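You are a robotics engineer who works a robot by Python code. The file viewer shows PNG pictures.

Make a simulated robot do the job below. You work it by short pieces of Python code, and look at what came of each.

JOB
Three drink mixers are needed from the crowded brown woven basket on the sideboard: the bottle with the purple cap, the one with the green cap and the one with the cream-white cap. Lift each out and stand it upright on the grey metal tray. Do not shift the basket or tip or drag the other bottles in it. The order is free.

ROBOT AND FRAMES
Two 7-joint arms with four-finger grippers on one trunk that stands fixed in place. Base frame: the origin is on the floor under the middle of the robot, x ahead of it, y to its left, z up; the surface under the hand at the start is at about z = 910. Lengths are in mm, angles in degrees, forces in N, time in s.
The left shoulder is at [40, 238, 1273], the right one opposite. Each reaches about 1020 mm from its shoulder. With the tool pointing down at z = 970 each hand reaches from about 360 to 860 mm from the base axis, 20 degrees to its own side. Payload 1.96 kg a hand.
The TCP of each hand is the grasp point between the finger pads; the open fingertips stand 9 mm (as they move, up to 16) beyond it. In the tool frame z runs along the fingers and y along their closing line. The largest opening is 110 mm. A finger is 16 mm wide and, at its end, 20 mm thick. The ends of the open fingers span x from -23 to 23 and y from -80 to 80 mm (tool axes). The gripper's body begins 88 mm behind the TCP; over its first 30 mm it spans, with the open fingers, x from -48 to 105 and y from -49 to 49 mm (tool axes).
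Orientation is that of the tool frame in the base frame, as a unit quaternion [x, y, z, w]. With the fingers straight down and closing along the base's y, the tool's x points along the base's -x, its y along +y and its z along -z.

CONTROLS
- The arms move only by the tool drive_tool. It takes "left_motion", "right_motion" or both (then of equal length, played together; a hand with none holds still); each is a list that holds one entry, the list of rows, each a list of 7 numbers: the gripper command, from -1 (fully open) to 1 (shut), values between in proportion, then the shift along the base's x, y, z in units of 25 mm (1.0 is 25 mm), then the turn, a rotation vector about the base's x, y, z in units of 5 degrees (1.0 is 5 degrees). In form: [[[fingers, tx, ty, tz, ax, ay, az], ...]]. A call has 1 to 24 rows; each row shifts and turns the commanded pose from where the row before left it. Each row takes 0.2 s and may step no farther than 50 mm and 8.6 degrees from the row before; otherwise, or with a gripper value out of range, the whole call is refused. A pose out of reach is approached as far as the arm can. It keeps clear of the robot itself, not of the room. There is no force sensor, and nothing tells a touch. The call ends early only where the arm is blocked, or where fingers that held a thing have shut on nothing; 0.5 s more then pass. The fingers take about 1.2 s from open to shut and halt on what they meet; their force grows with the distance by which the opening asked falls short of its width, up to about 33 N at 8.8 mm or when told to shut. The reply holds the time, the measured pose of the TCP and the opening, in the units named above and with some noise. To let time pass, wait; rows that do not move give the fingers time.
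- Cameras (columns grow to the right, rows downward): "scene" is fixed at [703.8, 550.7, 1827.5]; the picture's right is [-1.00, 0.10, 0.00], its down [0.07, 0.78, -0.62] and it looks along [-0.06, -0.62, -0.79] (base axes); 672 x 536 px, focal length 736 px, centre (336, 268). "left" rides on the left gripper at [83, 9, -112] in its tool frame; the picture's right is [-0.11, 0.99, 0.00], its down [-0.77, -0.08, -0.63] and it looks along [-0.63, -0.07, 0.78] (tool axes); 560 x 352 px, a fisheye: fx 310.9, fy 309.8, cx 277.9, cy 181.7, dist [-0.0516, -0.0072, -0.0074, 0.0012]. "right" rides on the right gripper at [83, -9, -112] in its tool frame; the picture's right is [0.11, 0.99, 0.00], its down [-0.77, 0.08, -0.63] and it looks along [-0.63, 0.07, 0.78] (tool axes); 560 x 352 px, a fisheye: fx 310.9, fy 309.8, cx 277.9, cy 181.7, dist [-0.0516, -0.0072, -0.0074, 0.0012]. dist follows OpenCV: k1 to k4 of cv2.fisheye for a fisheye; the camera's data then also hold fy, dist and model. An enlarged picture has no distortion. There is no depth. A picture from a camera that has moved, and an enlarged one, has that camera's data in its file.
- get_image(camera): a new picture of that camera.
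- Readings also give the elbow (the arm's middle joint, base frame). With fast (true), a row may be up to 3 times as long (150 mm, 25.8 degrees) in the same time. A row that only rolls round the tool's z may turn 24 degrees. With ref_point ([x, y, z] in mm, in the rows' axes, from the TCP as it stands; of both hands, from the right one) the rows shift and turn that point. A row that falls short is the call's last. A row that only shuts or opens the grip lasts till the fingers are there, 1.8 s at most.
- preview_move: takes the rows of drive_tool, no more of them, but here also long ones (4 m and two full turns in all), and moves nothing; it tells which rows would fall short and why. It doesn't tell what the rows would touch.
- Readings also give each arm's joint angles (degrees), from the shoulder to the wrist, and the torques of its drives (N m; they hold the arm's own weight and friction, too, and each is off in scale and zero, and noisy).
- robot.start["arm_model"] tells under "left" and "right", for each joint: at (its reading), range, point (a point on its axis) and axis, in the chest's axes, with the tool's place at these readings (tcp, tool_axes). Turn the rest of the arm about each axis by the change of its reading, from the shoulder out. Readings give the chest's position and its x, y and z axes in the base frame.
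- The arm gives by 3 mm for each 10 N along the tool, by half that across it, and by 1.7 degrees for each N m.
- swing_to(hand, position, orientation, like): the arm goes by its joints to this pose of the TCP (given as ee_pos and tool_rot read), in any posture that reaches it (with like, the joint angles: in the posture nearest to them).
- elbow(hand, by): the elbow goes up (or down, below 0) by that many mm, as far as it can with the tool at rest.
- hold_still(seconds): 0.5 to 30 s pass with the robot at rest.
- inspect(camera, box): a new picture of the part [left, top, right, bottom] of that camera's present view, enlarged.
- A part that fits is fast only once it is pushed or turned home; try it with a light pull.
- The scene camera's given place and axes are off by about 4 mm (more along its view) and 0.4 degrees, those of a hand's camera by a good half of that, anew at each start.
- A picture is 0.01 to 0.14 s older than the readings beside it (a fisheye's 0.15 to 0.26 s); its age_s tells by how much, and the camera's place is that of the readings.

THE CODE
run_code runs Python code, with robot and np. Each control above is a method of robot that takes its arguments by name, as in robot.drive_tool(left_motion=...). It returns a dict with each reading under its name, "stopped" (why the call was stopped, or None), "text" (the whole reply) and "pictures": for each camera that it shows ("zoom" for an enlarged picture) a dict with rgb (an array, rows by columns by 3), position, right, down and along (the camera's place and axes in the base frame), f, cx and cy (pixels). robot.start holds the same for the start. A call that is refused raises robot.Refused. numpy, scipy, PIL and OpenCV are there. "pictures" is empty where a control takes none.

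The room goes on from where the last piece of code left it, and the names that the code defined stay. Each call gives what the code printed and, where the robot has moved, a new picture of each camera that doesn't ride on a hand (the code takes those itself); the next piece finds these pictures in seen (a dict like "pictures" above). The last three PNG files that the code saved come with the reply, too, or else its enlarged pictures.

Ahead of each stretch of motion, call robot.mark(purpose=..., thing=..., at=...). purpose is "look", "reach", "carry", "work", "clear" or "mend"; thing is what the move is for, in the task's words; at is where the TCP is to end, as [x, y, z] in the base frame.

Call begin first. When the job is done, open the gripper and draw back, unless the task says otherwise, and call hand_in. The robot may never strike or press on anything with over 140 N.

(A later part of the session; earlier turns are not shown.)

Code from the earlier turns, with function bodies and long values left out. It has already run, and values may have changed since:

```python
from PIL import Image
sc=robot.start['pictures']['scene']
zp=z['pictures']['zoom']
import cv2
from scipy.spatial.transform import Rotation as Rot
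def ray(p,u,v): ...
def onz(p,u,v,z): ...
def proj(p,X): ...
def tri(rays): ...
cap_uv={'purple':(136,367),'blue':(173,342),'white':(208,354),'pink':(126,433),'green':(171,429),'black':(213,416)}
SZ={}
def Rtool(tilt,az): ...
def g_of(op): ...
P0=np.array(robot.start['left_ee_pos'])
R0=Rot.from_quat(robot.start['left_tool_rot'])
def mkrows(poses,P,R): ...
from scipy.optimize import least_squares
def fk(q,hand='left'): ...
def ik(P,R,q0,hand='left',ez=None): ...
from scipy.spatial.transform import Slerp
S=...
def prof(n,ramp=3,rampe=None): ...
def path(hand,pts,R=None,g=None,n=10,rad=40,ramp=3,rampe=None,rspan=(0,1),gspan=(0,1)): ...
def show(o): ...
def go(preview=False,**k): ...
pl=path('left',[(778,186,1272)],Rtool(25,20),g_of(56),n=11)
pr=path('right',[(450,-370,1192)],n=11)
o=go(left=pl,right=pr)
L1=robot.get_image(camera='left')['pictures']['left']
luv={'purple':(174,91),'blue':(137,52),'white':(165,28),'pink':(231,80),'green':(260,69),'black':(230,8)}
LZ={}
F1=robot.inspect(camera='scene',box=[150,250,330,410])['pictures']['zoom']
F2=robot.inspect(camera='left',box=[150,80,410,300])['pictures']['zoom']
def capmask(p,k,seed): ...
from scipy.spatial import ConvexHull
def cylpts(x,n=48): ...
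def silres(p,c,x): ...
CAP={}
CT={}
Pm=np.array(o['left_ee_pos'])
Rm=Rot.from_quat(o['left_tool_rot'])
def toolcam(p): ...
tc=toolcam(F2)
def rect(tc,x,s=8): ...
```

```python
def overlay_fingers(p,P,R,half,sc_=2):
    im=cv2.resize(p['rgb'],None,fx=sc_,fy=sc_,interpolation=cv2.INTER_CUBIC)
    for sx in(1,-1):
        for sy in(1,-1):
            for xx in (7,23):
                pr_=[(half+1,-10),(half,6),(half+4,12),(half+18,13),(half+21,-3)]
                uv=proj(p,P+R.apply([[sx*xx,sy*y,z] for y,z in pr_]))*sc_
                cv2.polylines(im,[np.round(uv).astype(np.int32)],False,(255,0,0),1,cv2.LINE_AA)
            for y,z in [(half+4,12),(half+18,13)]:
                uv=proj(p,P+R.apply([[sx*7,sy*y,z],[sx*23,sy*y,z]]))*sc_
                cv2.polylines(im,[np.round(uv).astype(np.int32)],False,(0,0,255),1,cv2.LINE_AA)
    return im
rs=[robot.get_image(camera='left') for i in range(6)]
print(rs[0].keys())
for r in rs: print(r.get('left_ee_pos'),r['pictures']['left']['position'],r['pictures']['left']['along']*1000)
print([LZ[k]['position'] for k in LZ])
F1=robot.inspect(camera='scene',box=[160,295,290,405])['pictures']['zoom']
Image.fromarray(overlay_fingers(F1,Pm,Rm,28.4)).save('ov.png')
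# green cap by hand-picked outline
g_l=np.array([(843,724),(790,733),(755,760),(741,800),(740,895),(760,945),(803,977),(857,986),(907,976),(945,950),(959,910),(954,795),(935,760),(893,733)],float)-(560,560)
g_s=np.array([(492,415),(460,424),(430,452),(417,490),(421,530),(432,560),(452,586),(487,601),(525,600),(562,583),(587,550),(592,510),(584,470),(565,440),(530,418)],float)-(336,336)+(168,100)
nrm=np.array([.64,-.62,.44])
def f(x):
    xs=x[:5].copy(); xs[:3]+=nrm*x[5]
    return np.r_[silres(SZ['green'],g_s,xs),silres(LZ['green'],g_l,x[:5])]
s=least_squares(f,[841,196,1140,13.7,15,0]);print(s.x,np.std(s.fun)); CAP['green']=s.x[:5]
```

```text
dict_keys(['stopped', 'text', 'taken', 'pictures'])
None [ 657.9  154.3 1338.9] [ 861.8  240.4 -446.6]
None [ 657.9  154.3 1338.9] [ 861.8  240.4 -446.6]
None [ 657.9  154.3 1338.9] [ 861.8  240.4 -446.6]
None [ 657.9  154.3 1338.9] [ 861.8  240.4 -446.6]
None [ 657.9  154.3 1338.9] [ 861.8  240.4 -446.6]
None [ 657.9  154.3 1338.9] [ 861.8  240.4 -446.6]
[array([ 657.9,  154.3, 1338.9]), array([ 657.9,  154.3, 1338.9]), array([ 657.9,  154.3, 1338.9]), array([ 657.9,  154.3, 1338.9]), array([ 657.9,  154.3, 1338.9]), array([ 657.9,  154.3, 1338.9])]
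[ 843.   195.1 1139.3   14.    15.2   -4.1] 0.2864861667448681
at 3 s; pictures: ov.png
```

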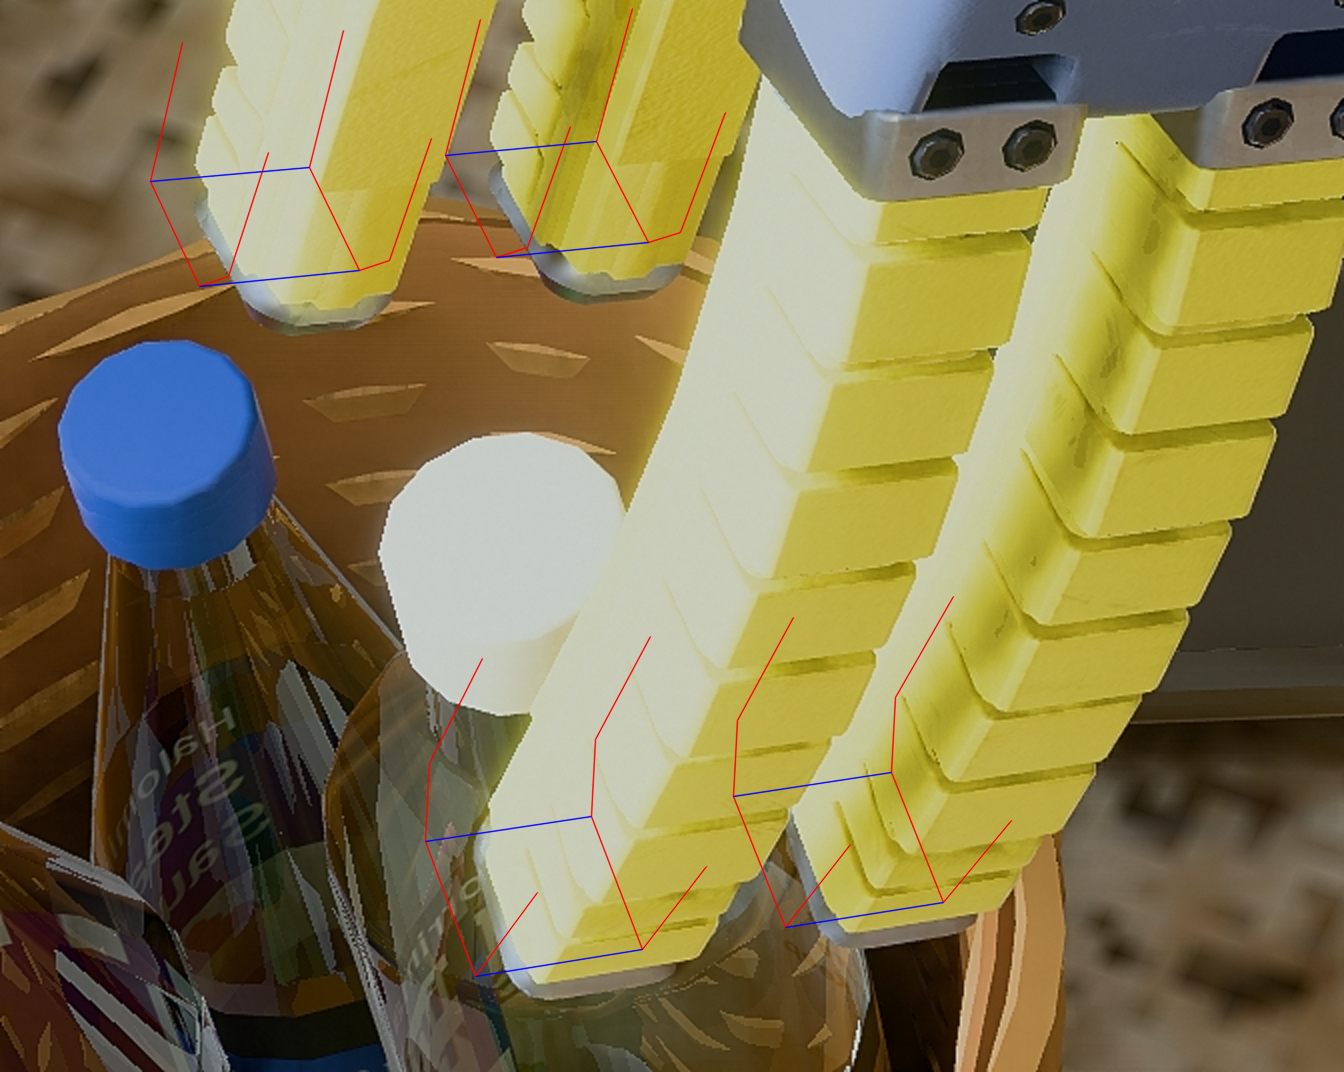

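```python
def fixs(p,dr=4.0,dd=3.0):
    q=dict(p); q['position']=p['position']-dr*p['right']-dd*p['down']; return q
CT['green']=[(SZ['green'],g_s),(LZ['green'],g_l)]
for k in CT:
    X=CAP[k][:3]
    nrm=np.cross(X-sc['position'],X-L1['position']);nrm/=np.linalg.norm(nrm)
    def f(x):
        xs=x[:5].copy(); xs[:3]+=nrm*x[5]
        return np.r_[silres(fixs(CT[k][0][0]),CT[k][0][1],xs),silres(*CT[k][1],x[:5])]
    s=least_squares(f,[*CAP[k],0],loss='soft_l1',f_scale=0.3)
    CAP[k]=s.x[:5]; print(k,s.x,round(np.std(s.fun),2))
# basket rim
for uv in [(112,360),(160,195),(260,78),(385,38),(478,50),(530,130),(535,230),(500,320),(420,415),(330,470),(230,485),(150,440)]:
    print(onz(fixs(zp),*uv,1095))
im=cv2.resize(L1['rgb'],None,fx=2,fy=2)
rim=[(114,360),(122,270),(160,195),(205,130),(260,78),(385,38),(478,50),(530,130),(537,230),(505,325),(425,420),(330,473),(230,485),(150,440)]
for zz,c in [(1080,(255,0,0)),(1095,(0,255,0)),(1110,(0,0,255))]:
    uv=proj(L1,[onz(fixs(zp),*q,zz) for q in rim])*2
    cv2.polylines(im,[uv.astype(np.int32)],True,c,1,cv2.LINE_AA)
Image.fromarray(im).save('rim.png')
R1=robot.get_image(camera='right')['pictures']['right']; Image.fromarray(R1['rgb']).resize((1120,704),Image.LANCZOS).save('r1.png')
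```

```text
purple [ 884.8  118.  1138.2   13.4   15.6    1.7] 0.36
green [ 843.7  195.3 1138.7   14.    15.5    0.8] 0.28
white [ 805.5  109.5 1140.3   13.5   15.4    1.9] 0.44
blue [ 849.3   77.1 1119.4   11.1   14.1    2.2] 0.33
pink [ 899.5  175.9 1099.6   13.7   12.2    0.6] 0.44
[ 949.5  200.1 1095. ]
[ 936.3  114.3 1095. ]
[ 891.5   49.1 1095. ]
[ 827.1   29.9 1095. ]
[ 778.    42.3 1095. ]
[ 752.2   94.2 1095. ]
[ 751.6  151.4 1095. ]
[ 769.6  197.2 1095. ]
[ 806.8  240.3 1095. ]
[ 846.5  262.  1095. ]
[ 890.3  264.6 1095. ]
[ 927.8  240.5 1095. ]
at 3 s; pictures: rim.png, r1.png
```

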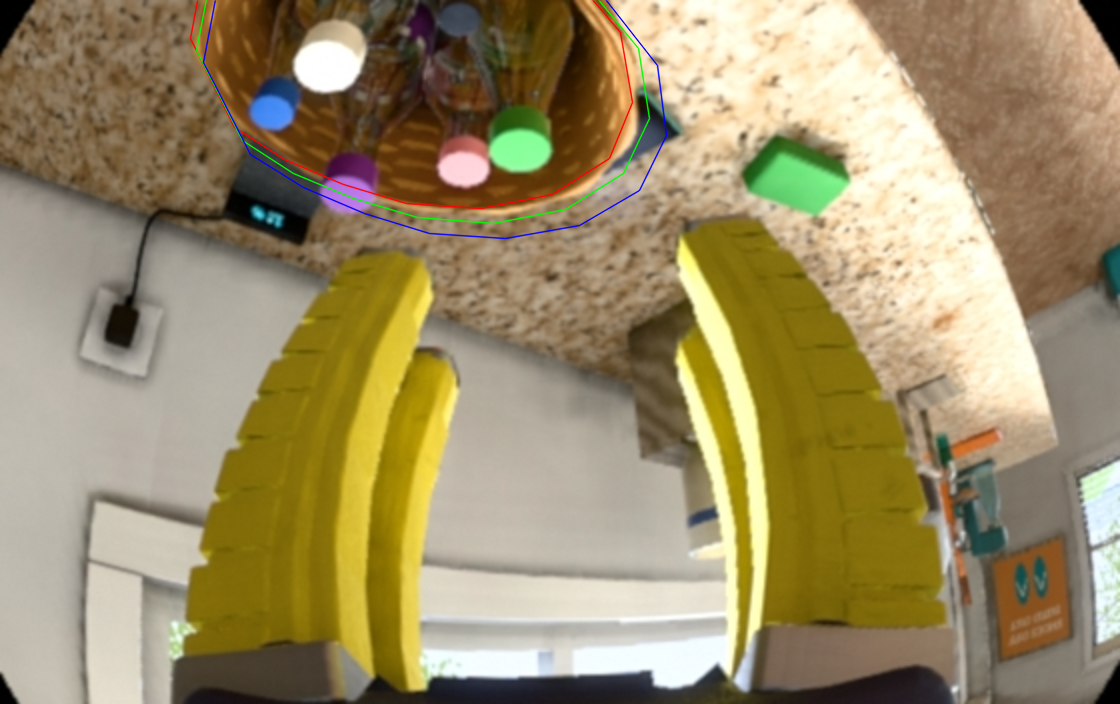

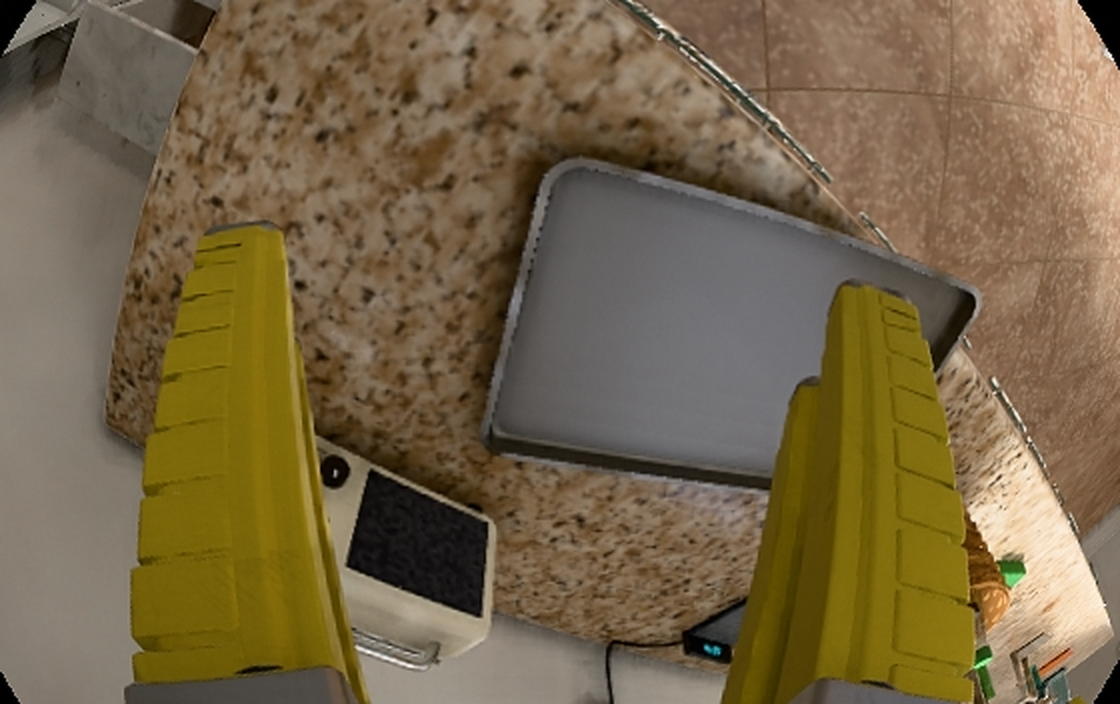

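```python
G=np.array([844,194,1130.])
o=go(left=path('left',[G],g=g_of(50),n=7,ramp=2,rampe=4))
def look(X,tag,hw=55):
    Pm=np.array(o['left_ee_pos'])
    u,v=proj(fixs(sc),X)
    a=robot.inspect(camera='scene',box=[int(u-hw*1.25),int(v-hw),int(u+hw*1.25),int(v+hw)])['pictures']['zoom']
    b=robot.inspect(camera='left',box=[180,50,380,250])['pictures']['zoom']
    c=robot.get_image(camera='left')['pictures']['left']
    im=np.zeros((560,672+560,3),np.uint8); im[:a['rgb'].shape[0],:a['rgb'].shape[1]]=a['rgb']; im[:,672:]=b['rgb']
    Image.fromarray(im).save(tag+'_z.png'); Image.fromarray(c['rgb']).resize((1120,704),Image.LANCZOS).save(tag+'_l.png')
    return a,b,c
A2,B2,C2=look(G,'g')
```

```text
t 4.6 stopped None
 L [842.0, 194.4, 1129.4] cmd [ 844.  194. 1130.] rot err [-0.2  0.2  0. ] open 51.6
 q [96.0, 19.5, -92.2, 59.0, -135.5, 95.9, -148.2] tau [37.73, -0.32, 9.06, 0.09, -0.64, -0.5, 0.03]
at 5 s; pictures: scene, g_z.png, g_l.png
```

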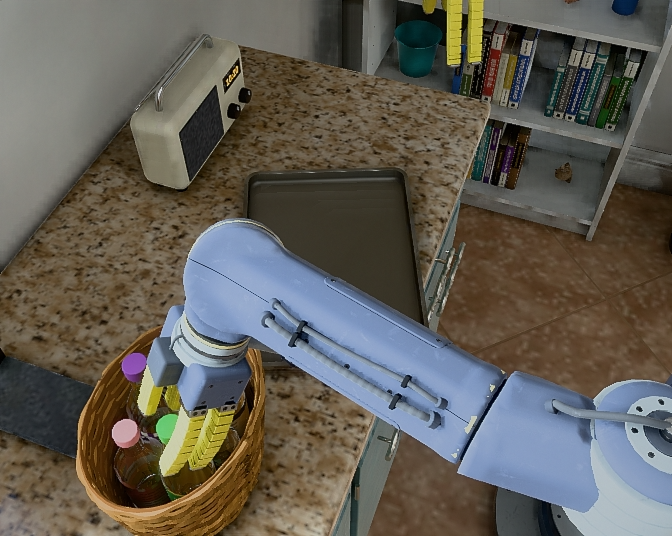

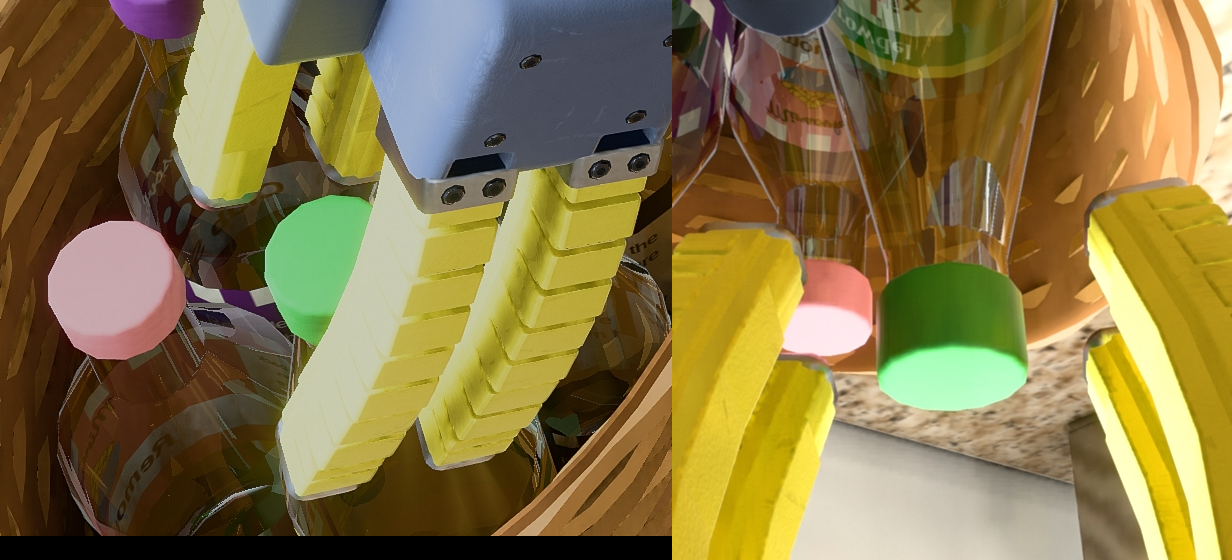

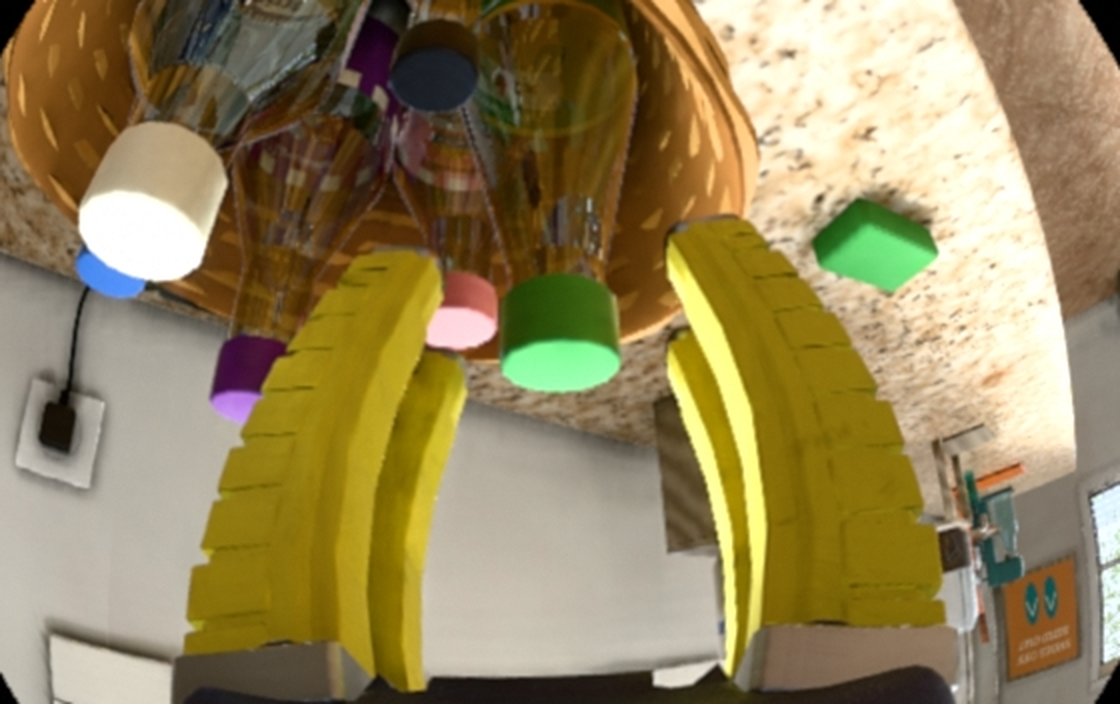

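```python
g2=np.array([(950,263),(915,267),(890,279),(878,296),(877,340),(878,378),(888,397),(914,408),(949,411),(985,406),(1013,394),(1027,377),(1026,340),(1022,295),(1008,276),(982,266)],float)-(672,0)
def f(x): return np.r_[silres(B2,g2,x),silres(LZ['green'],g_l,x)]
s=least_squares(f,CAP['green']);print(s.x,np.std(s.fun))
def f(x): return np.r_[silres(B2,g2,x),silres(LZ['green'],g_l,x),silres(fixs(SZ['green']),g_s,x)]
s=least_squares(f,CAP['green']);print(s.x,np.std(s.fun))
Pm=np.array(o['left_ee_pos']);Rm=Rot.from_quat(o['left_tool_rot'])
print(toolcam(B2)['position'], Rm.inv().apply(s.x[:3]-[0,0,7.7]-Pm))
im=overlay_fingers(fixs(A2),Pm,Rm,25.8)
uv=proj(fixs(A2),cylpts(s.x))*2
for q in uv: cv2.circle(im,tuple(int(v) for v in q),1,(0,0,0),-1)
Image.fromarray(im).save('ov.png')
print(tri([ray(C2,76,100),ray(L1,165,28)]),tri([ray(C2,76,100),ray(fixs(sc),208.5,354)]))
```

```text
[ 848.4  197.1 1133.4   14.1   16.5] 0.5673719571965505
[ 844.1  195.2 1137.1   13.9   15.9] 1.0802134320053123
[  83.1    9.4 -111.3] [-2.1  0.1  0.9]
(array([ 813.3,  106.5, 1121.2]), [np.float64(0.16150334514640938), np.float64(0.16150334514645)]) (array([ 807.6,  107.4, 1127. ]), [np.float64(2.7071427725439725), np.float64(2.707142772544029)])
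at 5 s; pictures: ov.png
```

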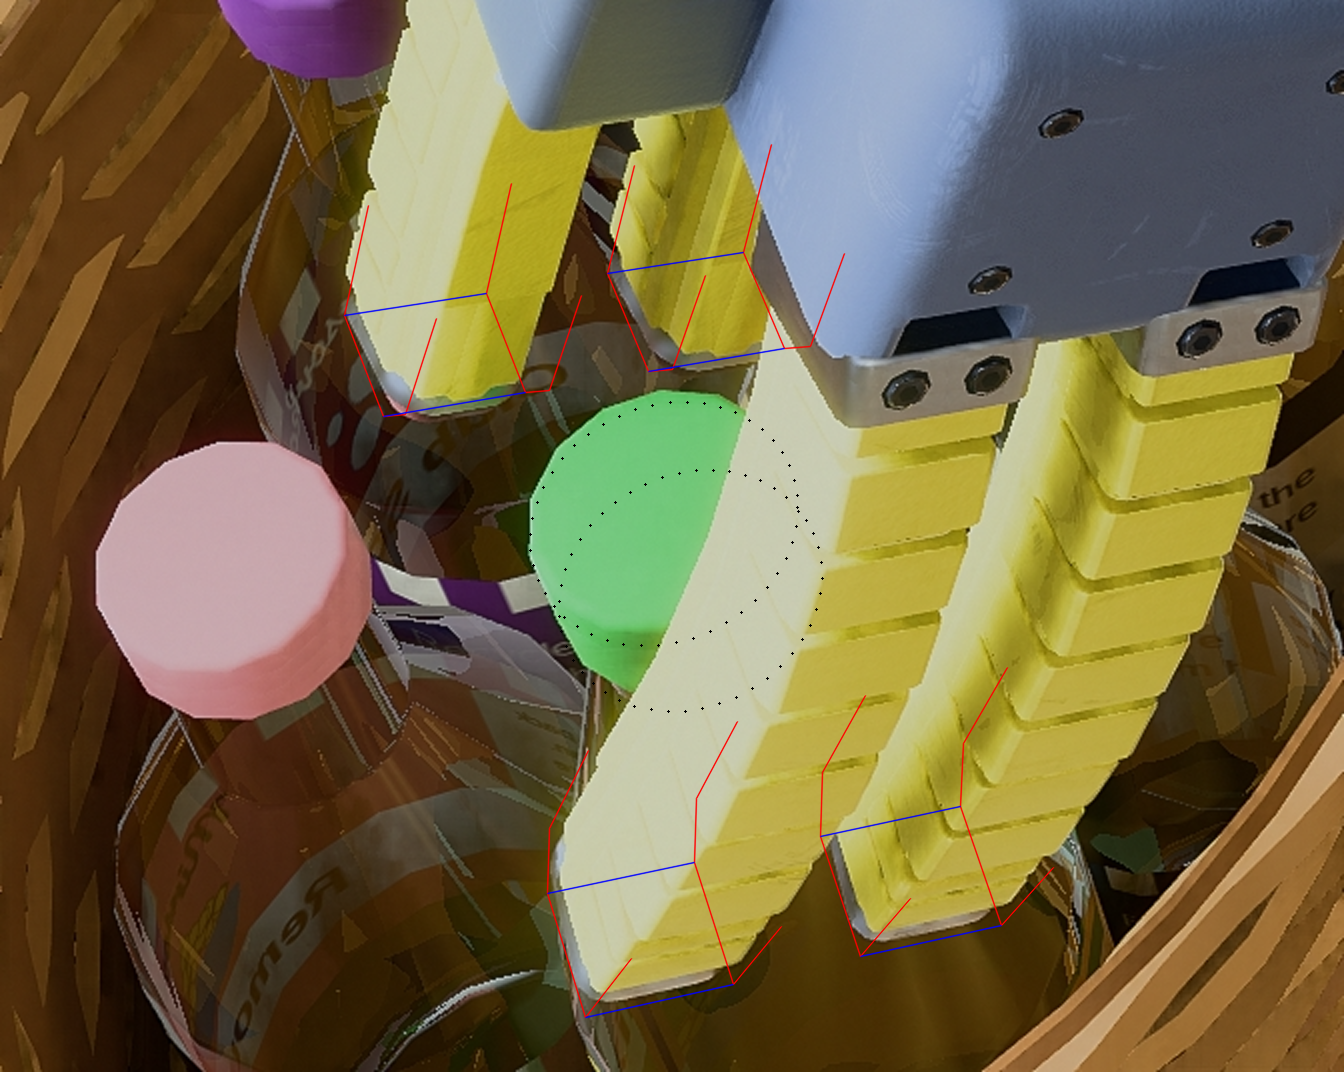

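```python
G=np.array([845.3,194.4,1129.])
R=S['left']['R']
o=go(left=[(G,R,g_of(34)),(G,R,1.0)])
A3,B3,C3=look(G,'g')
```

```text
t 5.5 stopped None
 L [843.1, 194.3, 1129.4] cmd [ 845.3  194.4 1129. ] rot err [-0.2  0.2  0. ] open 15.1
 q [95.9, 19.3, -92.2, 58.5, -135.4, 95.7, -148.3] tau [38.96, -0.4, 9.18, -0.35, -0.7, -0.52, -0.05]
at 6 s; pictures: scene, g_z.png, g_l.png
```

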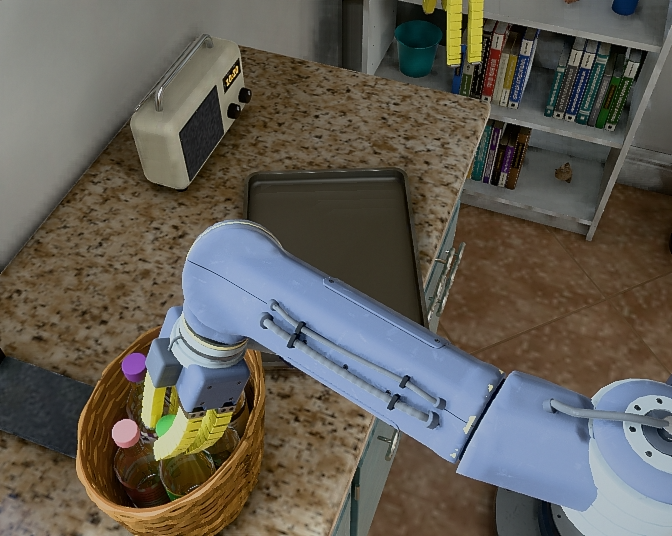

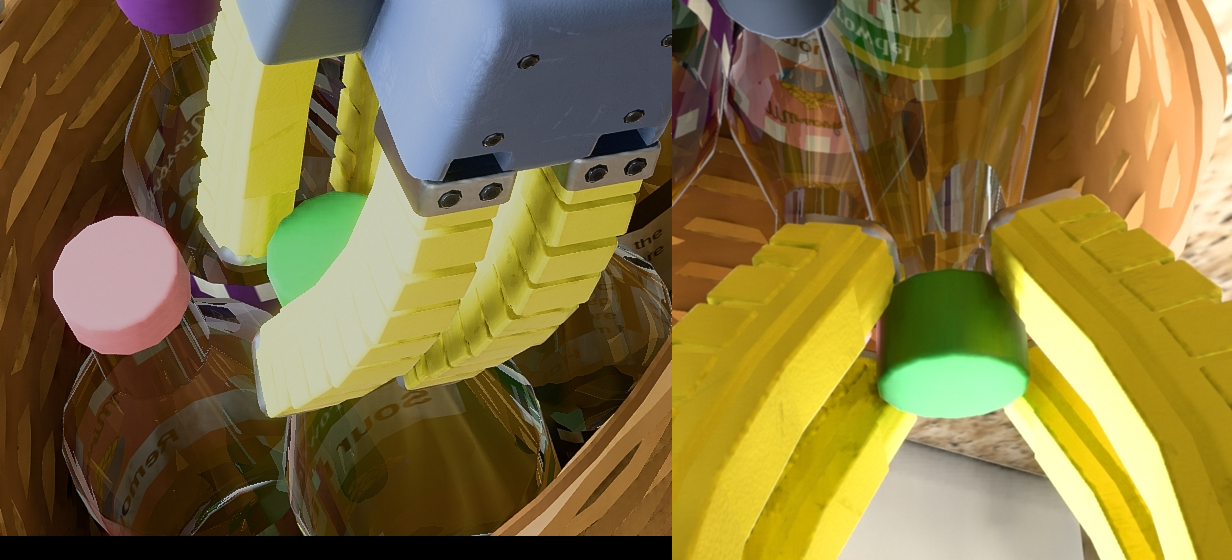

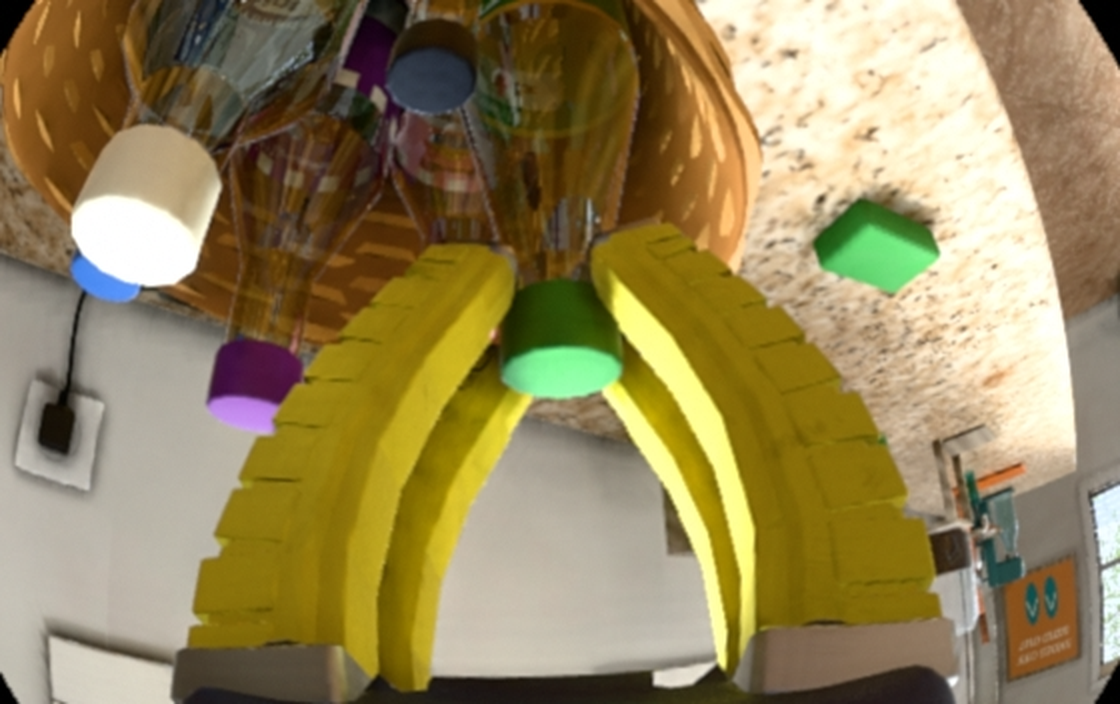

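```python
robot.mark(purpose='carry',thing='bottle with the green cap',at=[672,-250,1124])
o=go(left=path('left',[G+[0,0,25]],n=4,ramp=2))
A4,B4,C4=look(G,'g',hw=80)
```

```text
t 6.7 stopped None
 L [844.9, 196.4, 1154.5] cmd [ 845.3  194.4 1154. ] rot err [-0.2  0.2 -0.1] open 14.4
 q [98.2, 18.8, -92.7, 57.0, -134.1, 97.3, -150.5] tau [42.45, -0.65, 10.7, -0.45, -1.14, -1.03, 0.03]
at 7 s; pictures: scene, g_z.png, g_l.png
```

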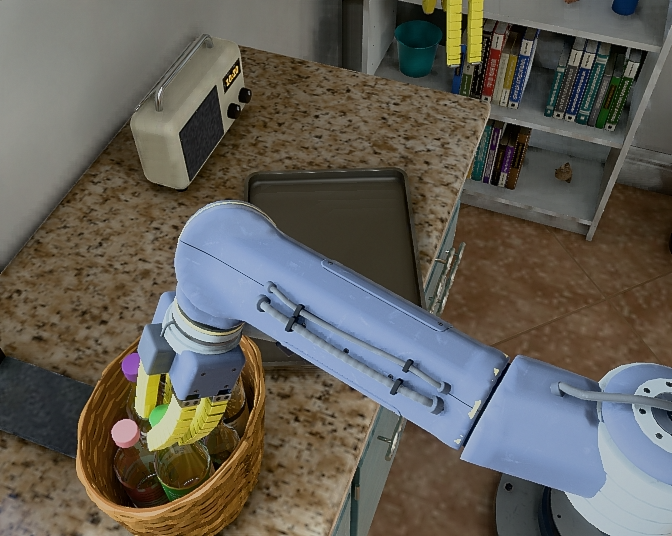

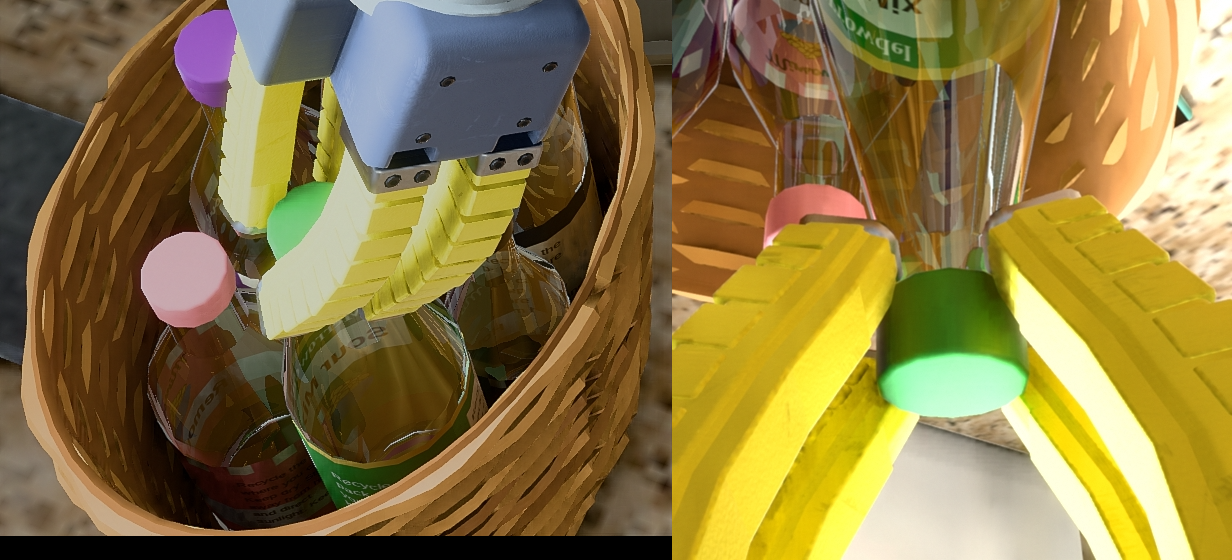

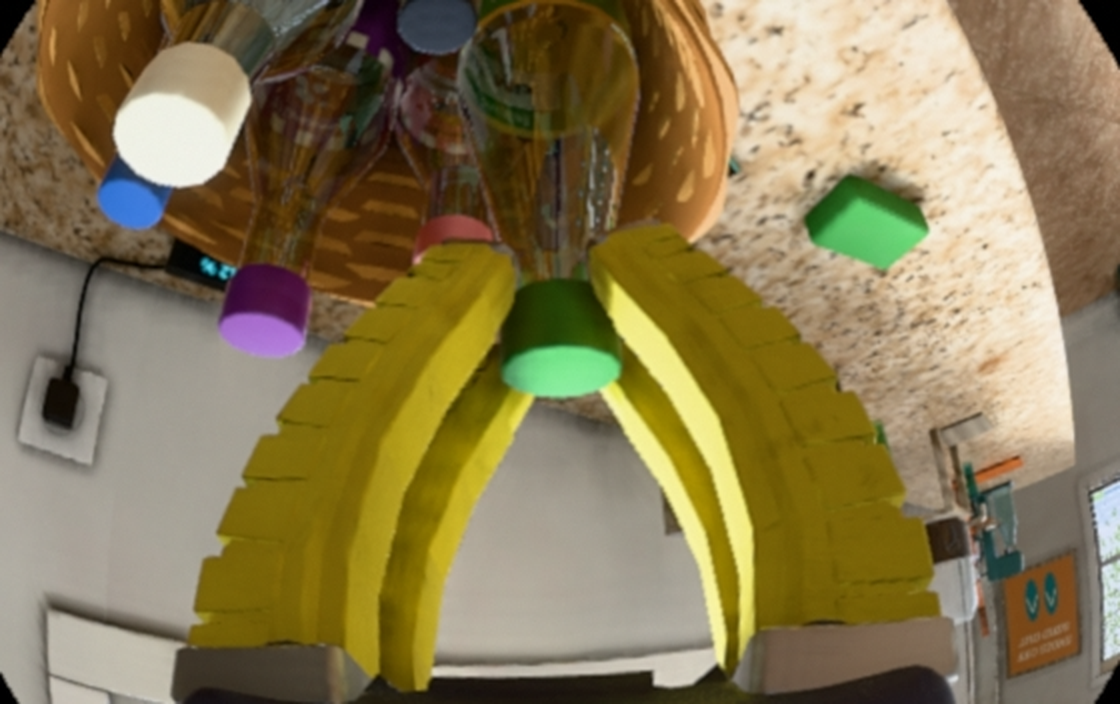

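```python
o=go(left=path('left',[G+[0,0,205]],n=10,ramp=3))
A5,B5,C5=look(G+[0,0,60],'g',hw=130)
R5=robot.get_image(camera='right')['pictures']['right']; Image.fromarray(R5['rgb']).resize((1120,704),Image.LANCZOS).save('r1.png')
```

```text
t 9.1 stopped None
 L [844.4, 196.7, 1334.2] cmd [ 845.3  194.4 1334. ] rot err [-0.2  0.  -0.1] open 14.4
 q [112.0, 10.7, -95.2, 37.5, -128.5, 108.2, -169.3] tau [41.54, -0.3, 6.83, -1.51, -0.94, -0.92, 0.01]
Traceback (most recent call last):
  File "code15", line 3, in <module>
    A5,B5,C5=look(G+[0,0,60],'g',hw=130)
             ~~~~^^^^^^^^^^^^^^^^^^^^^^^
  File "code11", line 7, in look
    a=robot.inspect(camera='scene',box=[int(u-hw*1.25),int(v-hw),int(u+hw*1.25),int(v+hw)])['pictures']['zoom']
      ~~~~~~~~~~~~~^^^^^^^^^^^^^^^^^^^^^^^^^^^^^^^^^^^^^^^^^^^^^^^^^^^^^^^^^^^^^^^^^^^^^^^^
Refused: -2 is not a number from 0 to 672
at 9 s; pictures: scene
```

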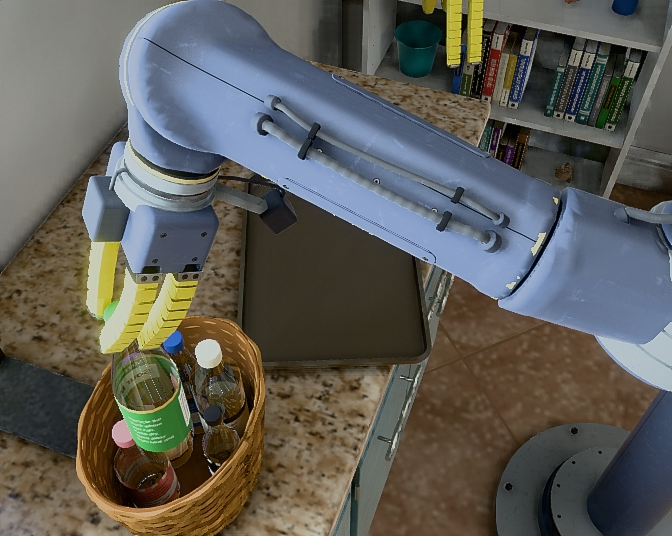

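```python
def zoom(cam,u,v,hw,hh):
    W,H=(672,536) if cam=='scene' else (560,352)
    u=np.clip(u,hw,W-hw);v=np.clip(v,hh,H-hh)
    return robot.inspect(camera=cam,box=[int(u-hw),int(v-hh),int(u+hw),int(v+hh)])['pictures']['zoom']
def look(X,tag,hw=55):
    u,v=proj(fixs(sc),X)
    a=zoom('scene',u,v,hw*1.25,hw)
    b=robot.inspect(camera='left',box=[180,50,380,250])['pictures']['zoom']
    c=robot.get_image(camera='left')['pictures']['left']
    im=np.zeros((560,672+560,3),np.uint8); im[:a['rgb'].shape[0],:a['rgb'].shape[1]]=a['rgb']; im[:,672:]=b['rgb']
    Image.fromarray(im).save(tag+'_z.png'); Image.fromarray(c['rgb']).resize((1120,704),Image.LANCZOS).save(tag+'_l.png')
    return a,b,c
def rings(p,xy,zr,s=2,im=None):
    if im is None: im=cv2.resize(p['rgb'],None,fx=s,fy=s,interpolation=cv2.INTER_CUBIC)
    a=np.linspace(0,2*np.pi,60)
    for z,r in zr:
        uv=proj(p,np.c_[xy[0]+r*np.cos(a),xy[1]+r*np.sin(a),np.full(60,z)])*s
        cv2.polylines(im,[np.round(uv).astype(np.int32)],True,(255,0,0),1,cv2.LINE_AA)
    return im
A5,B5,C5=look(G+[0,0,100],'g',hw=105)
Image.fromarray(rings(fixs(A5),(845,196),[(1343,14),(1225,30),(1160,30),(1122,30)])).save('ov.png')
TG=np.array([675,-245,1129.])
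pl=path('left',[(725,195,1334),(685,-40,1310),(675,-245,1235),TG+[0,0,22]],Rtool(25,-12),n=20,rad=90,ramp=4,rampe=6,rspan=(0.2,0.9))
print(np.array([p[0] for p in pl]))
go(preview=True,left=pl+[(TG-[0,0,10],pl[-1][1],1)])
```

```text
[[ 838.1  194.4 1334. ]
 [ 820.6  194.5 1334. ]
 [ 792.9  194.7 1334. ]
 [ 755.4  190.2 1333.5]
 [ 724.6  164.5 1330.9]
 [ 713.2  125.5 1326.9]
 [ 706.3   85.2 1322.8]
 [ 699.5   44.9 1318.6]
 [ 693.2    4.7 1313.2]
 [ 688.2  -35.3 1305.4]
 [ 684.2  -75.  1295.2]
 [ 681.4 -114.  1282.8]
 [ 679.5 -152.6 1268.8]
 [ 677.6 -191.1 1254.7]
 [ 675.9 -226.1 1237.9]
 [ 675.1 -242.8 1211.1]
 [ 675.  -245.  1185.9]
 [ 675.  -245.  1167.4]
 [ 675.  -245.  1155.8]
 [ 675.  -245.  1151. ]]
every row is in reach
at 9 s; pictures: scene, g_z.png, g_l.png, ov.png
```

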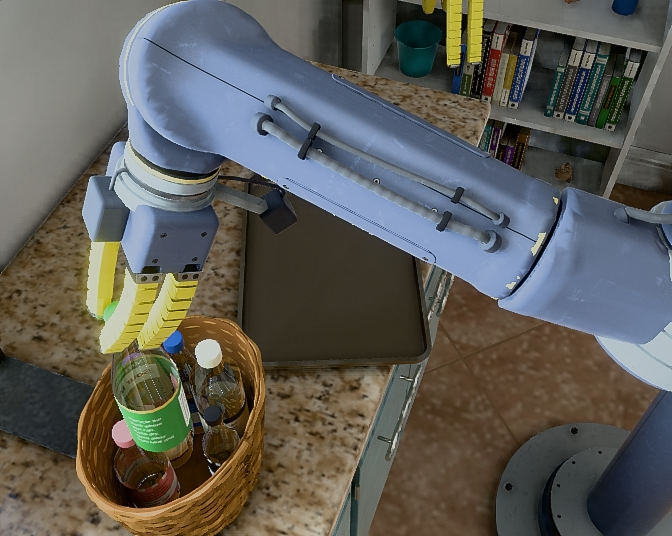

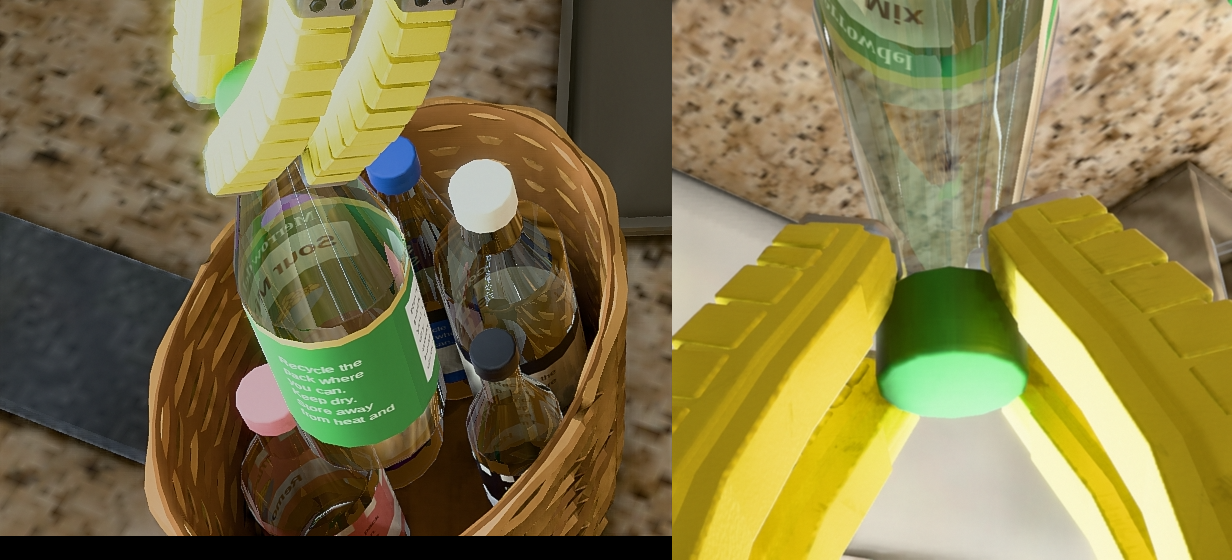

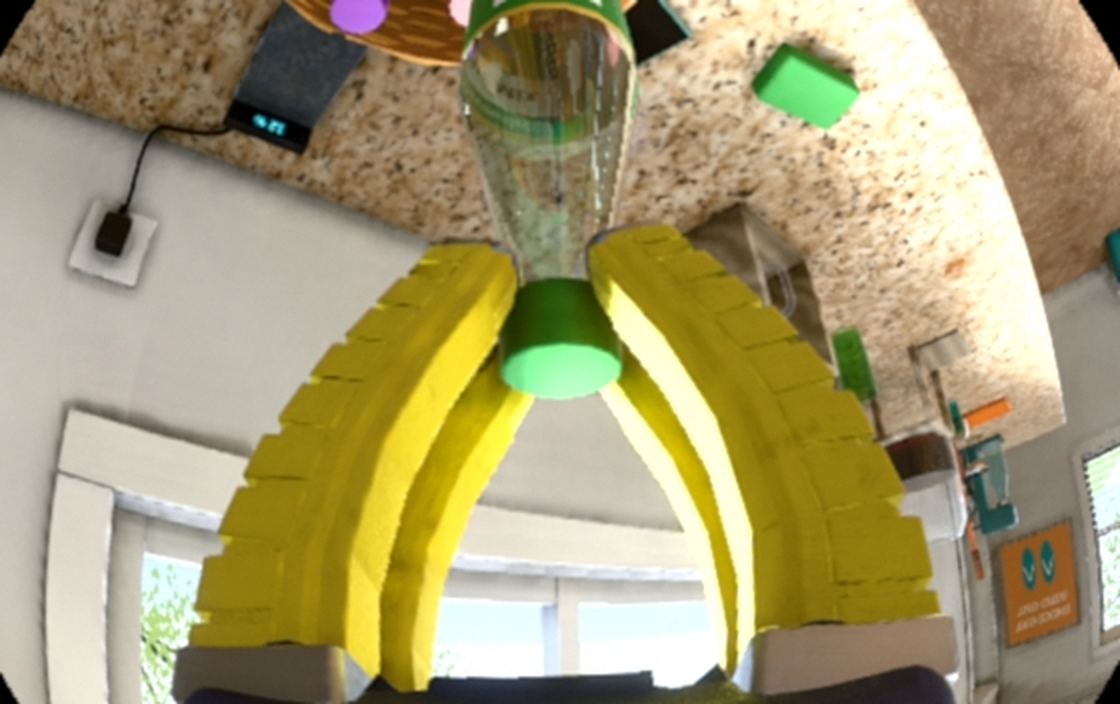

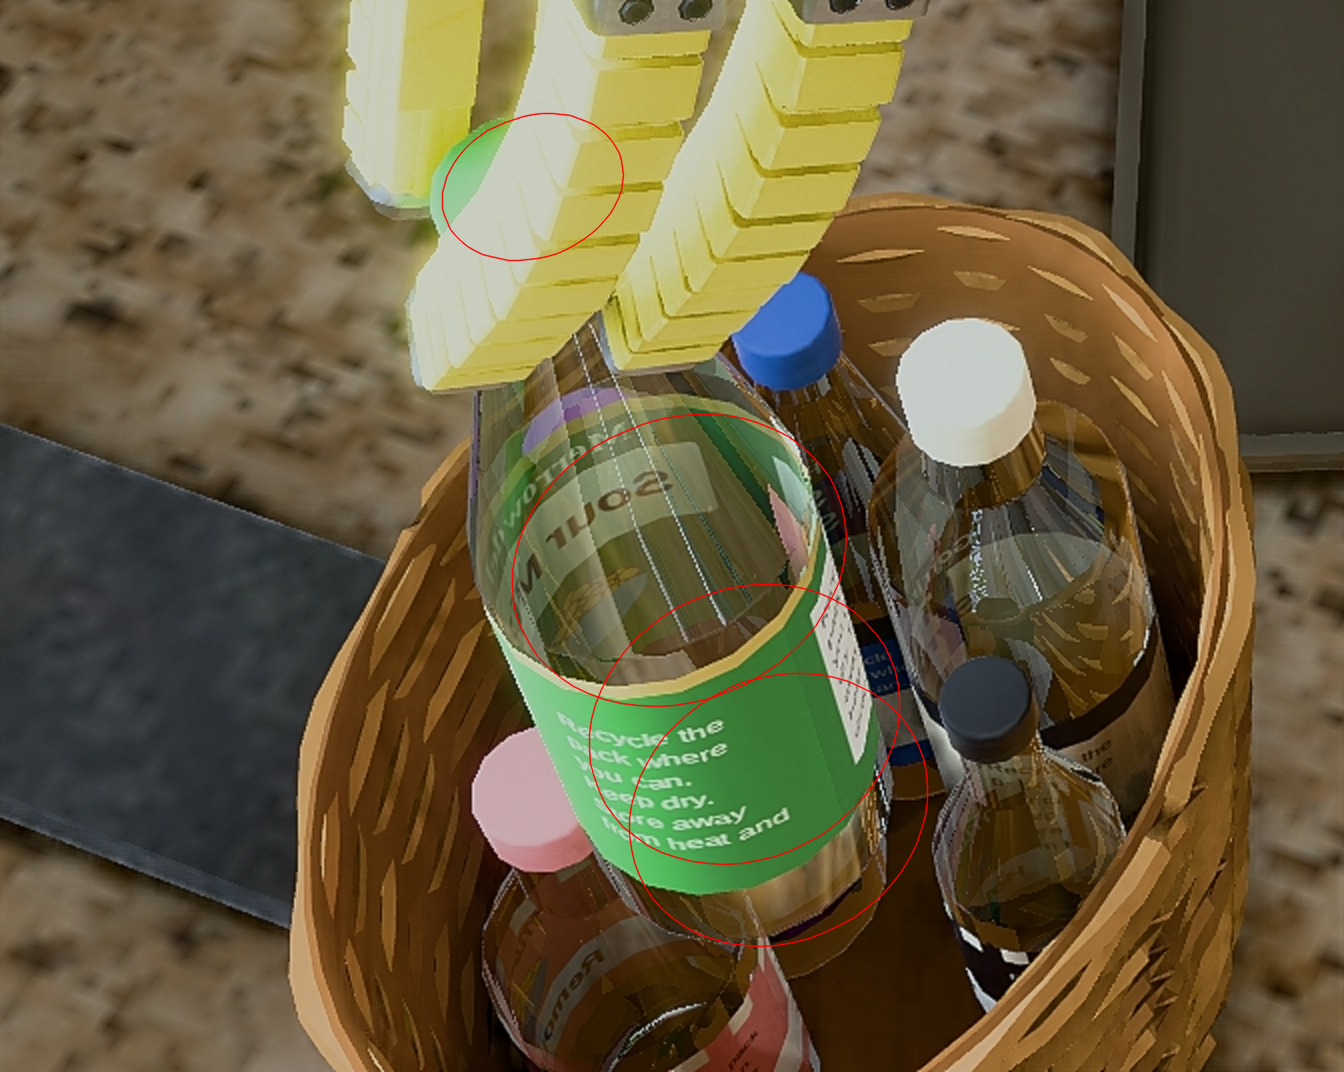

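```python
pl=path('left',[(725,195,1334),(685,-40,1318),(675,-245,1235),TG+[0,0,18]],Rtool(24,-12),n=21,rad=90,ramp=4,rampe=6,rspan=(0.2,0.9))
o=go(left=pl)
def lookr(xy,tag,z0=915):
    r=robot.get_image(camera='right')['pictures']['right']
    u,v=proj(r,[*xy,z0+90]); a=zoom('right',u,v,75,75)
    u,v=proj(r,[*xy,z0+10]); b=zoom('right',u,v,35,35)
    u,v=proj(fixs(sc),[*xy,z0+90]); c=zoom('scene',u,v,100,80)
    u,v=proj(fixs(sc),[*xy,z0+10]); d=zoom('scene',u,v,50,40)
    im=np.zeros((1120,1232,3),np.uint8)
    im[:560,:560]=a['rgb'];im[560:,:560]=b['rgb'];im[:536,560:]=c['rgb'];im[560:1096,560:]=d['rgb']
    Image.fromarray(im).save(tag+'_r.png'); return a,b,c,d
V6=lookr(TG[:2],'g',930)
```

```text
t 13.6 stopped None
 L [672.3, -243.1, 1148.1] cmd [ 675. -245. 1147.] rot err [ 0.1  0.3 -0.1] open 14.4
 q [97.7, -14.5, -88.0, 58.9, -135.1, 99.4, -148.2] tau [36.47, 2.33, 10.3, -0.59, -0.91, -0.69, -0.04]
at 14 s; pictures: scene, g_r.png
```

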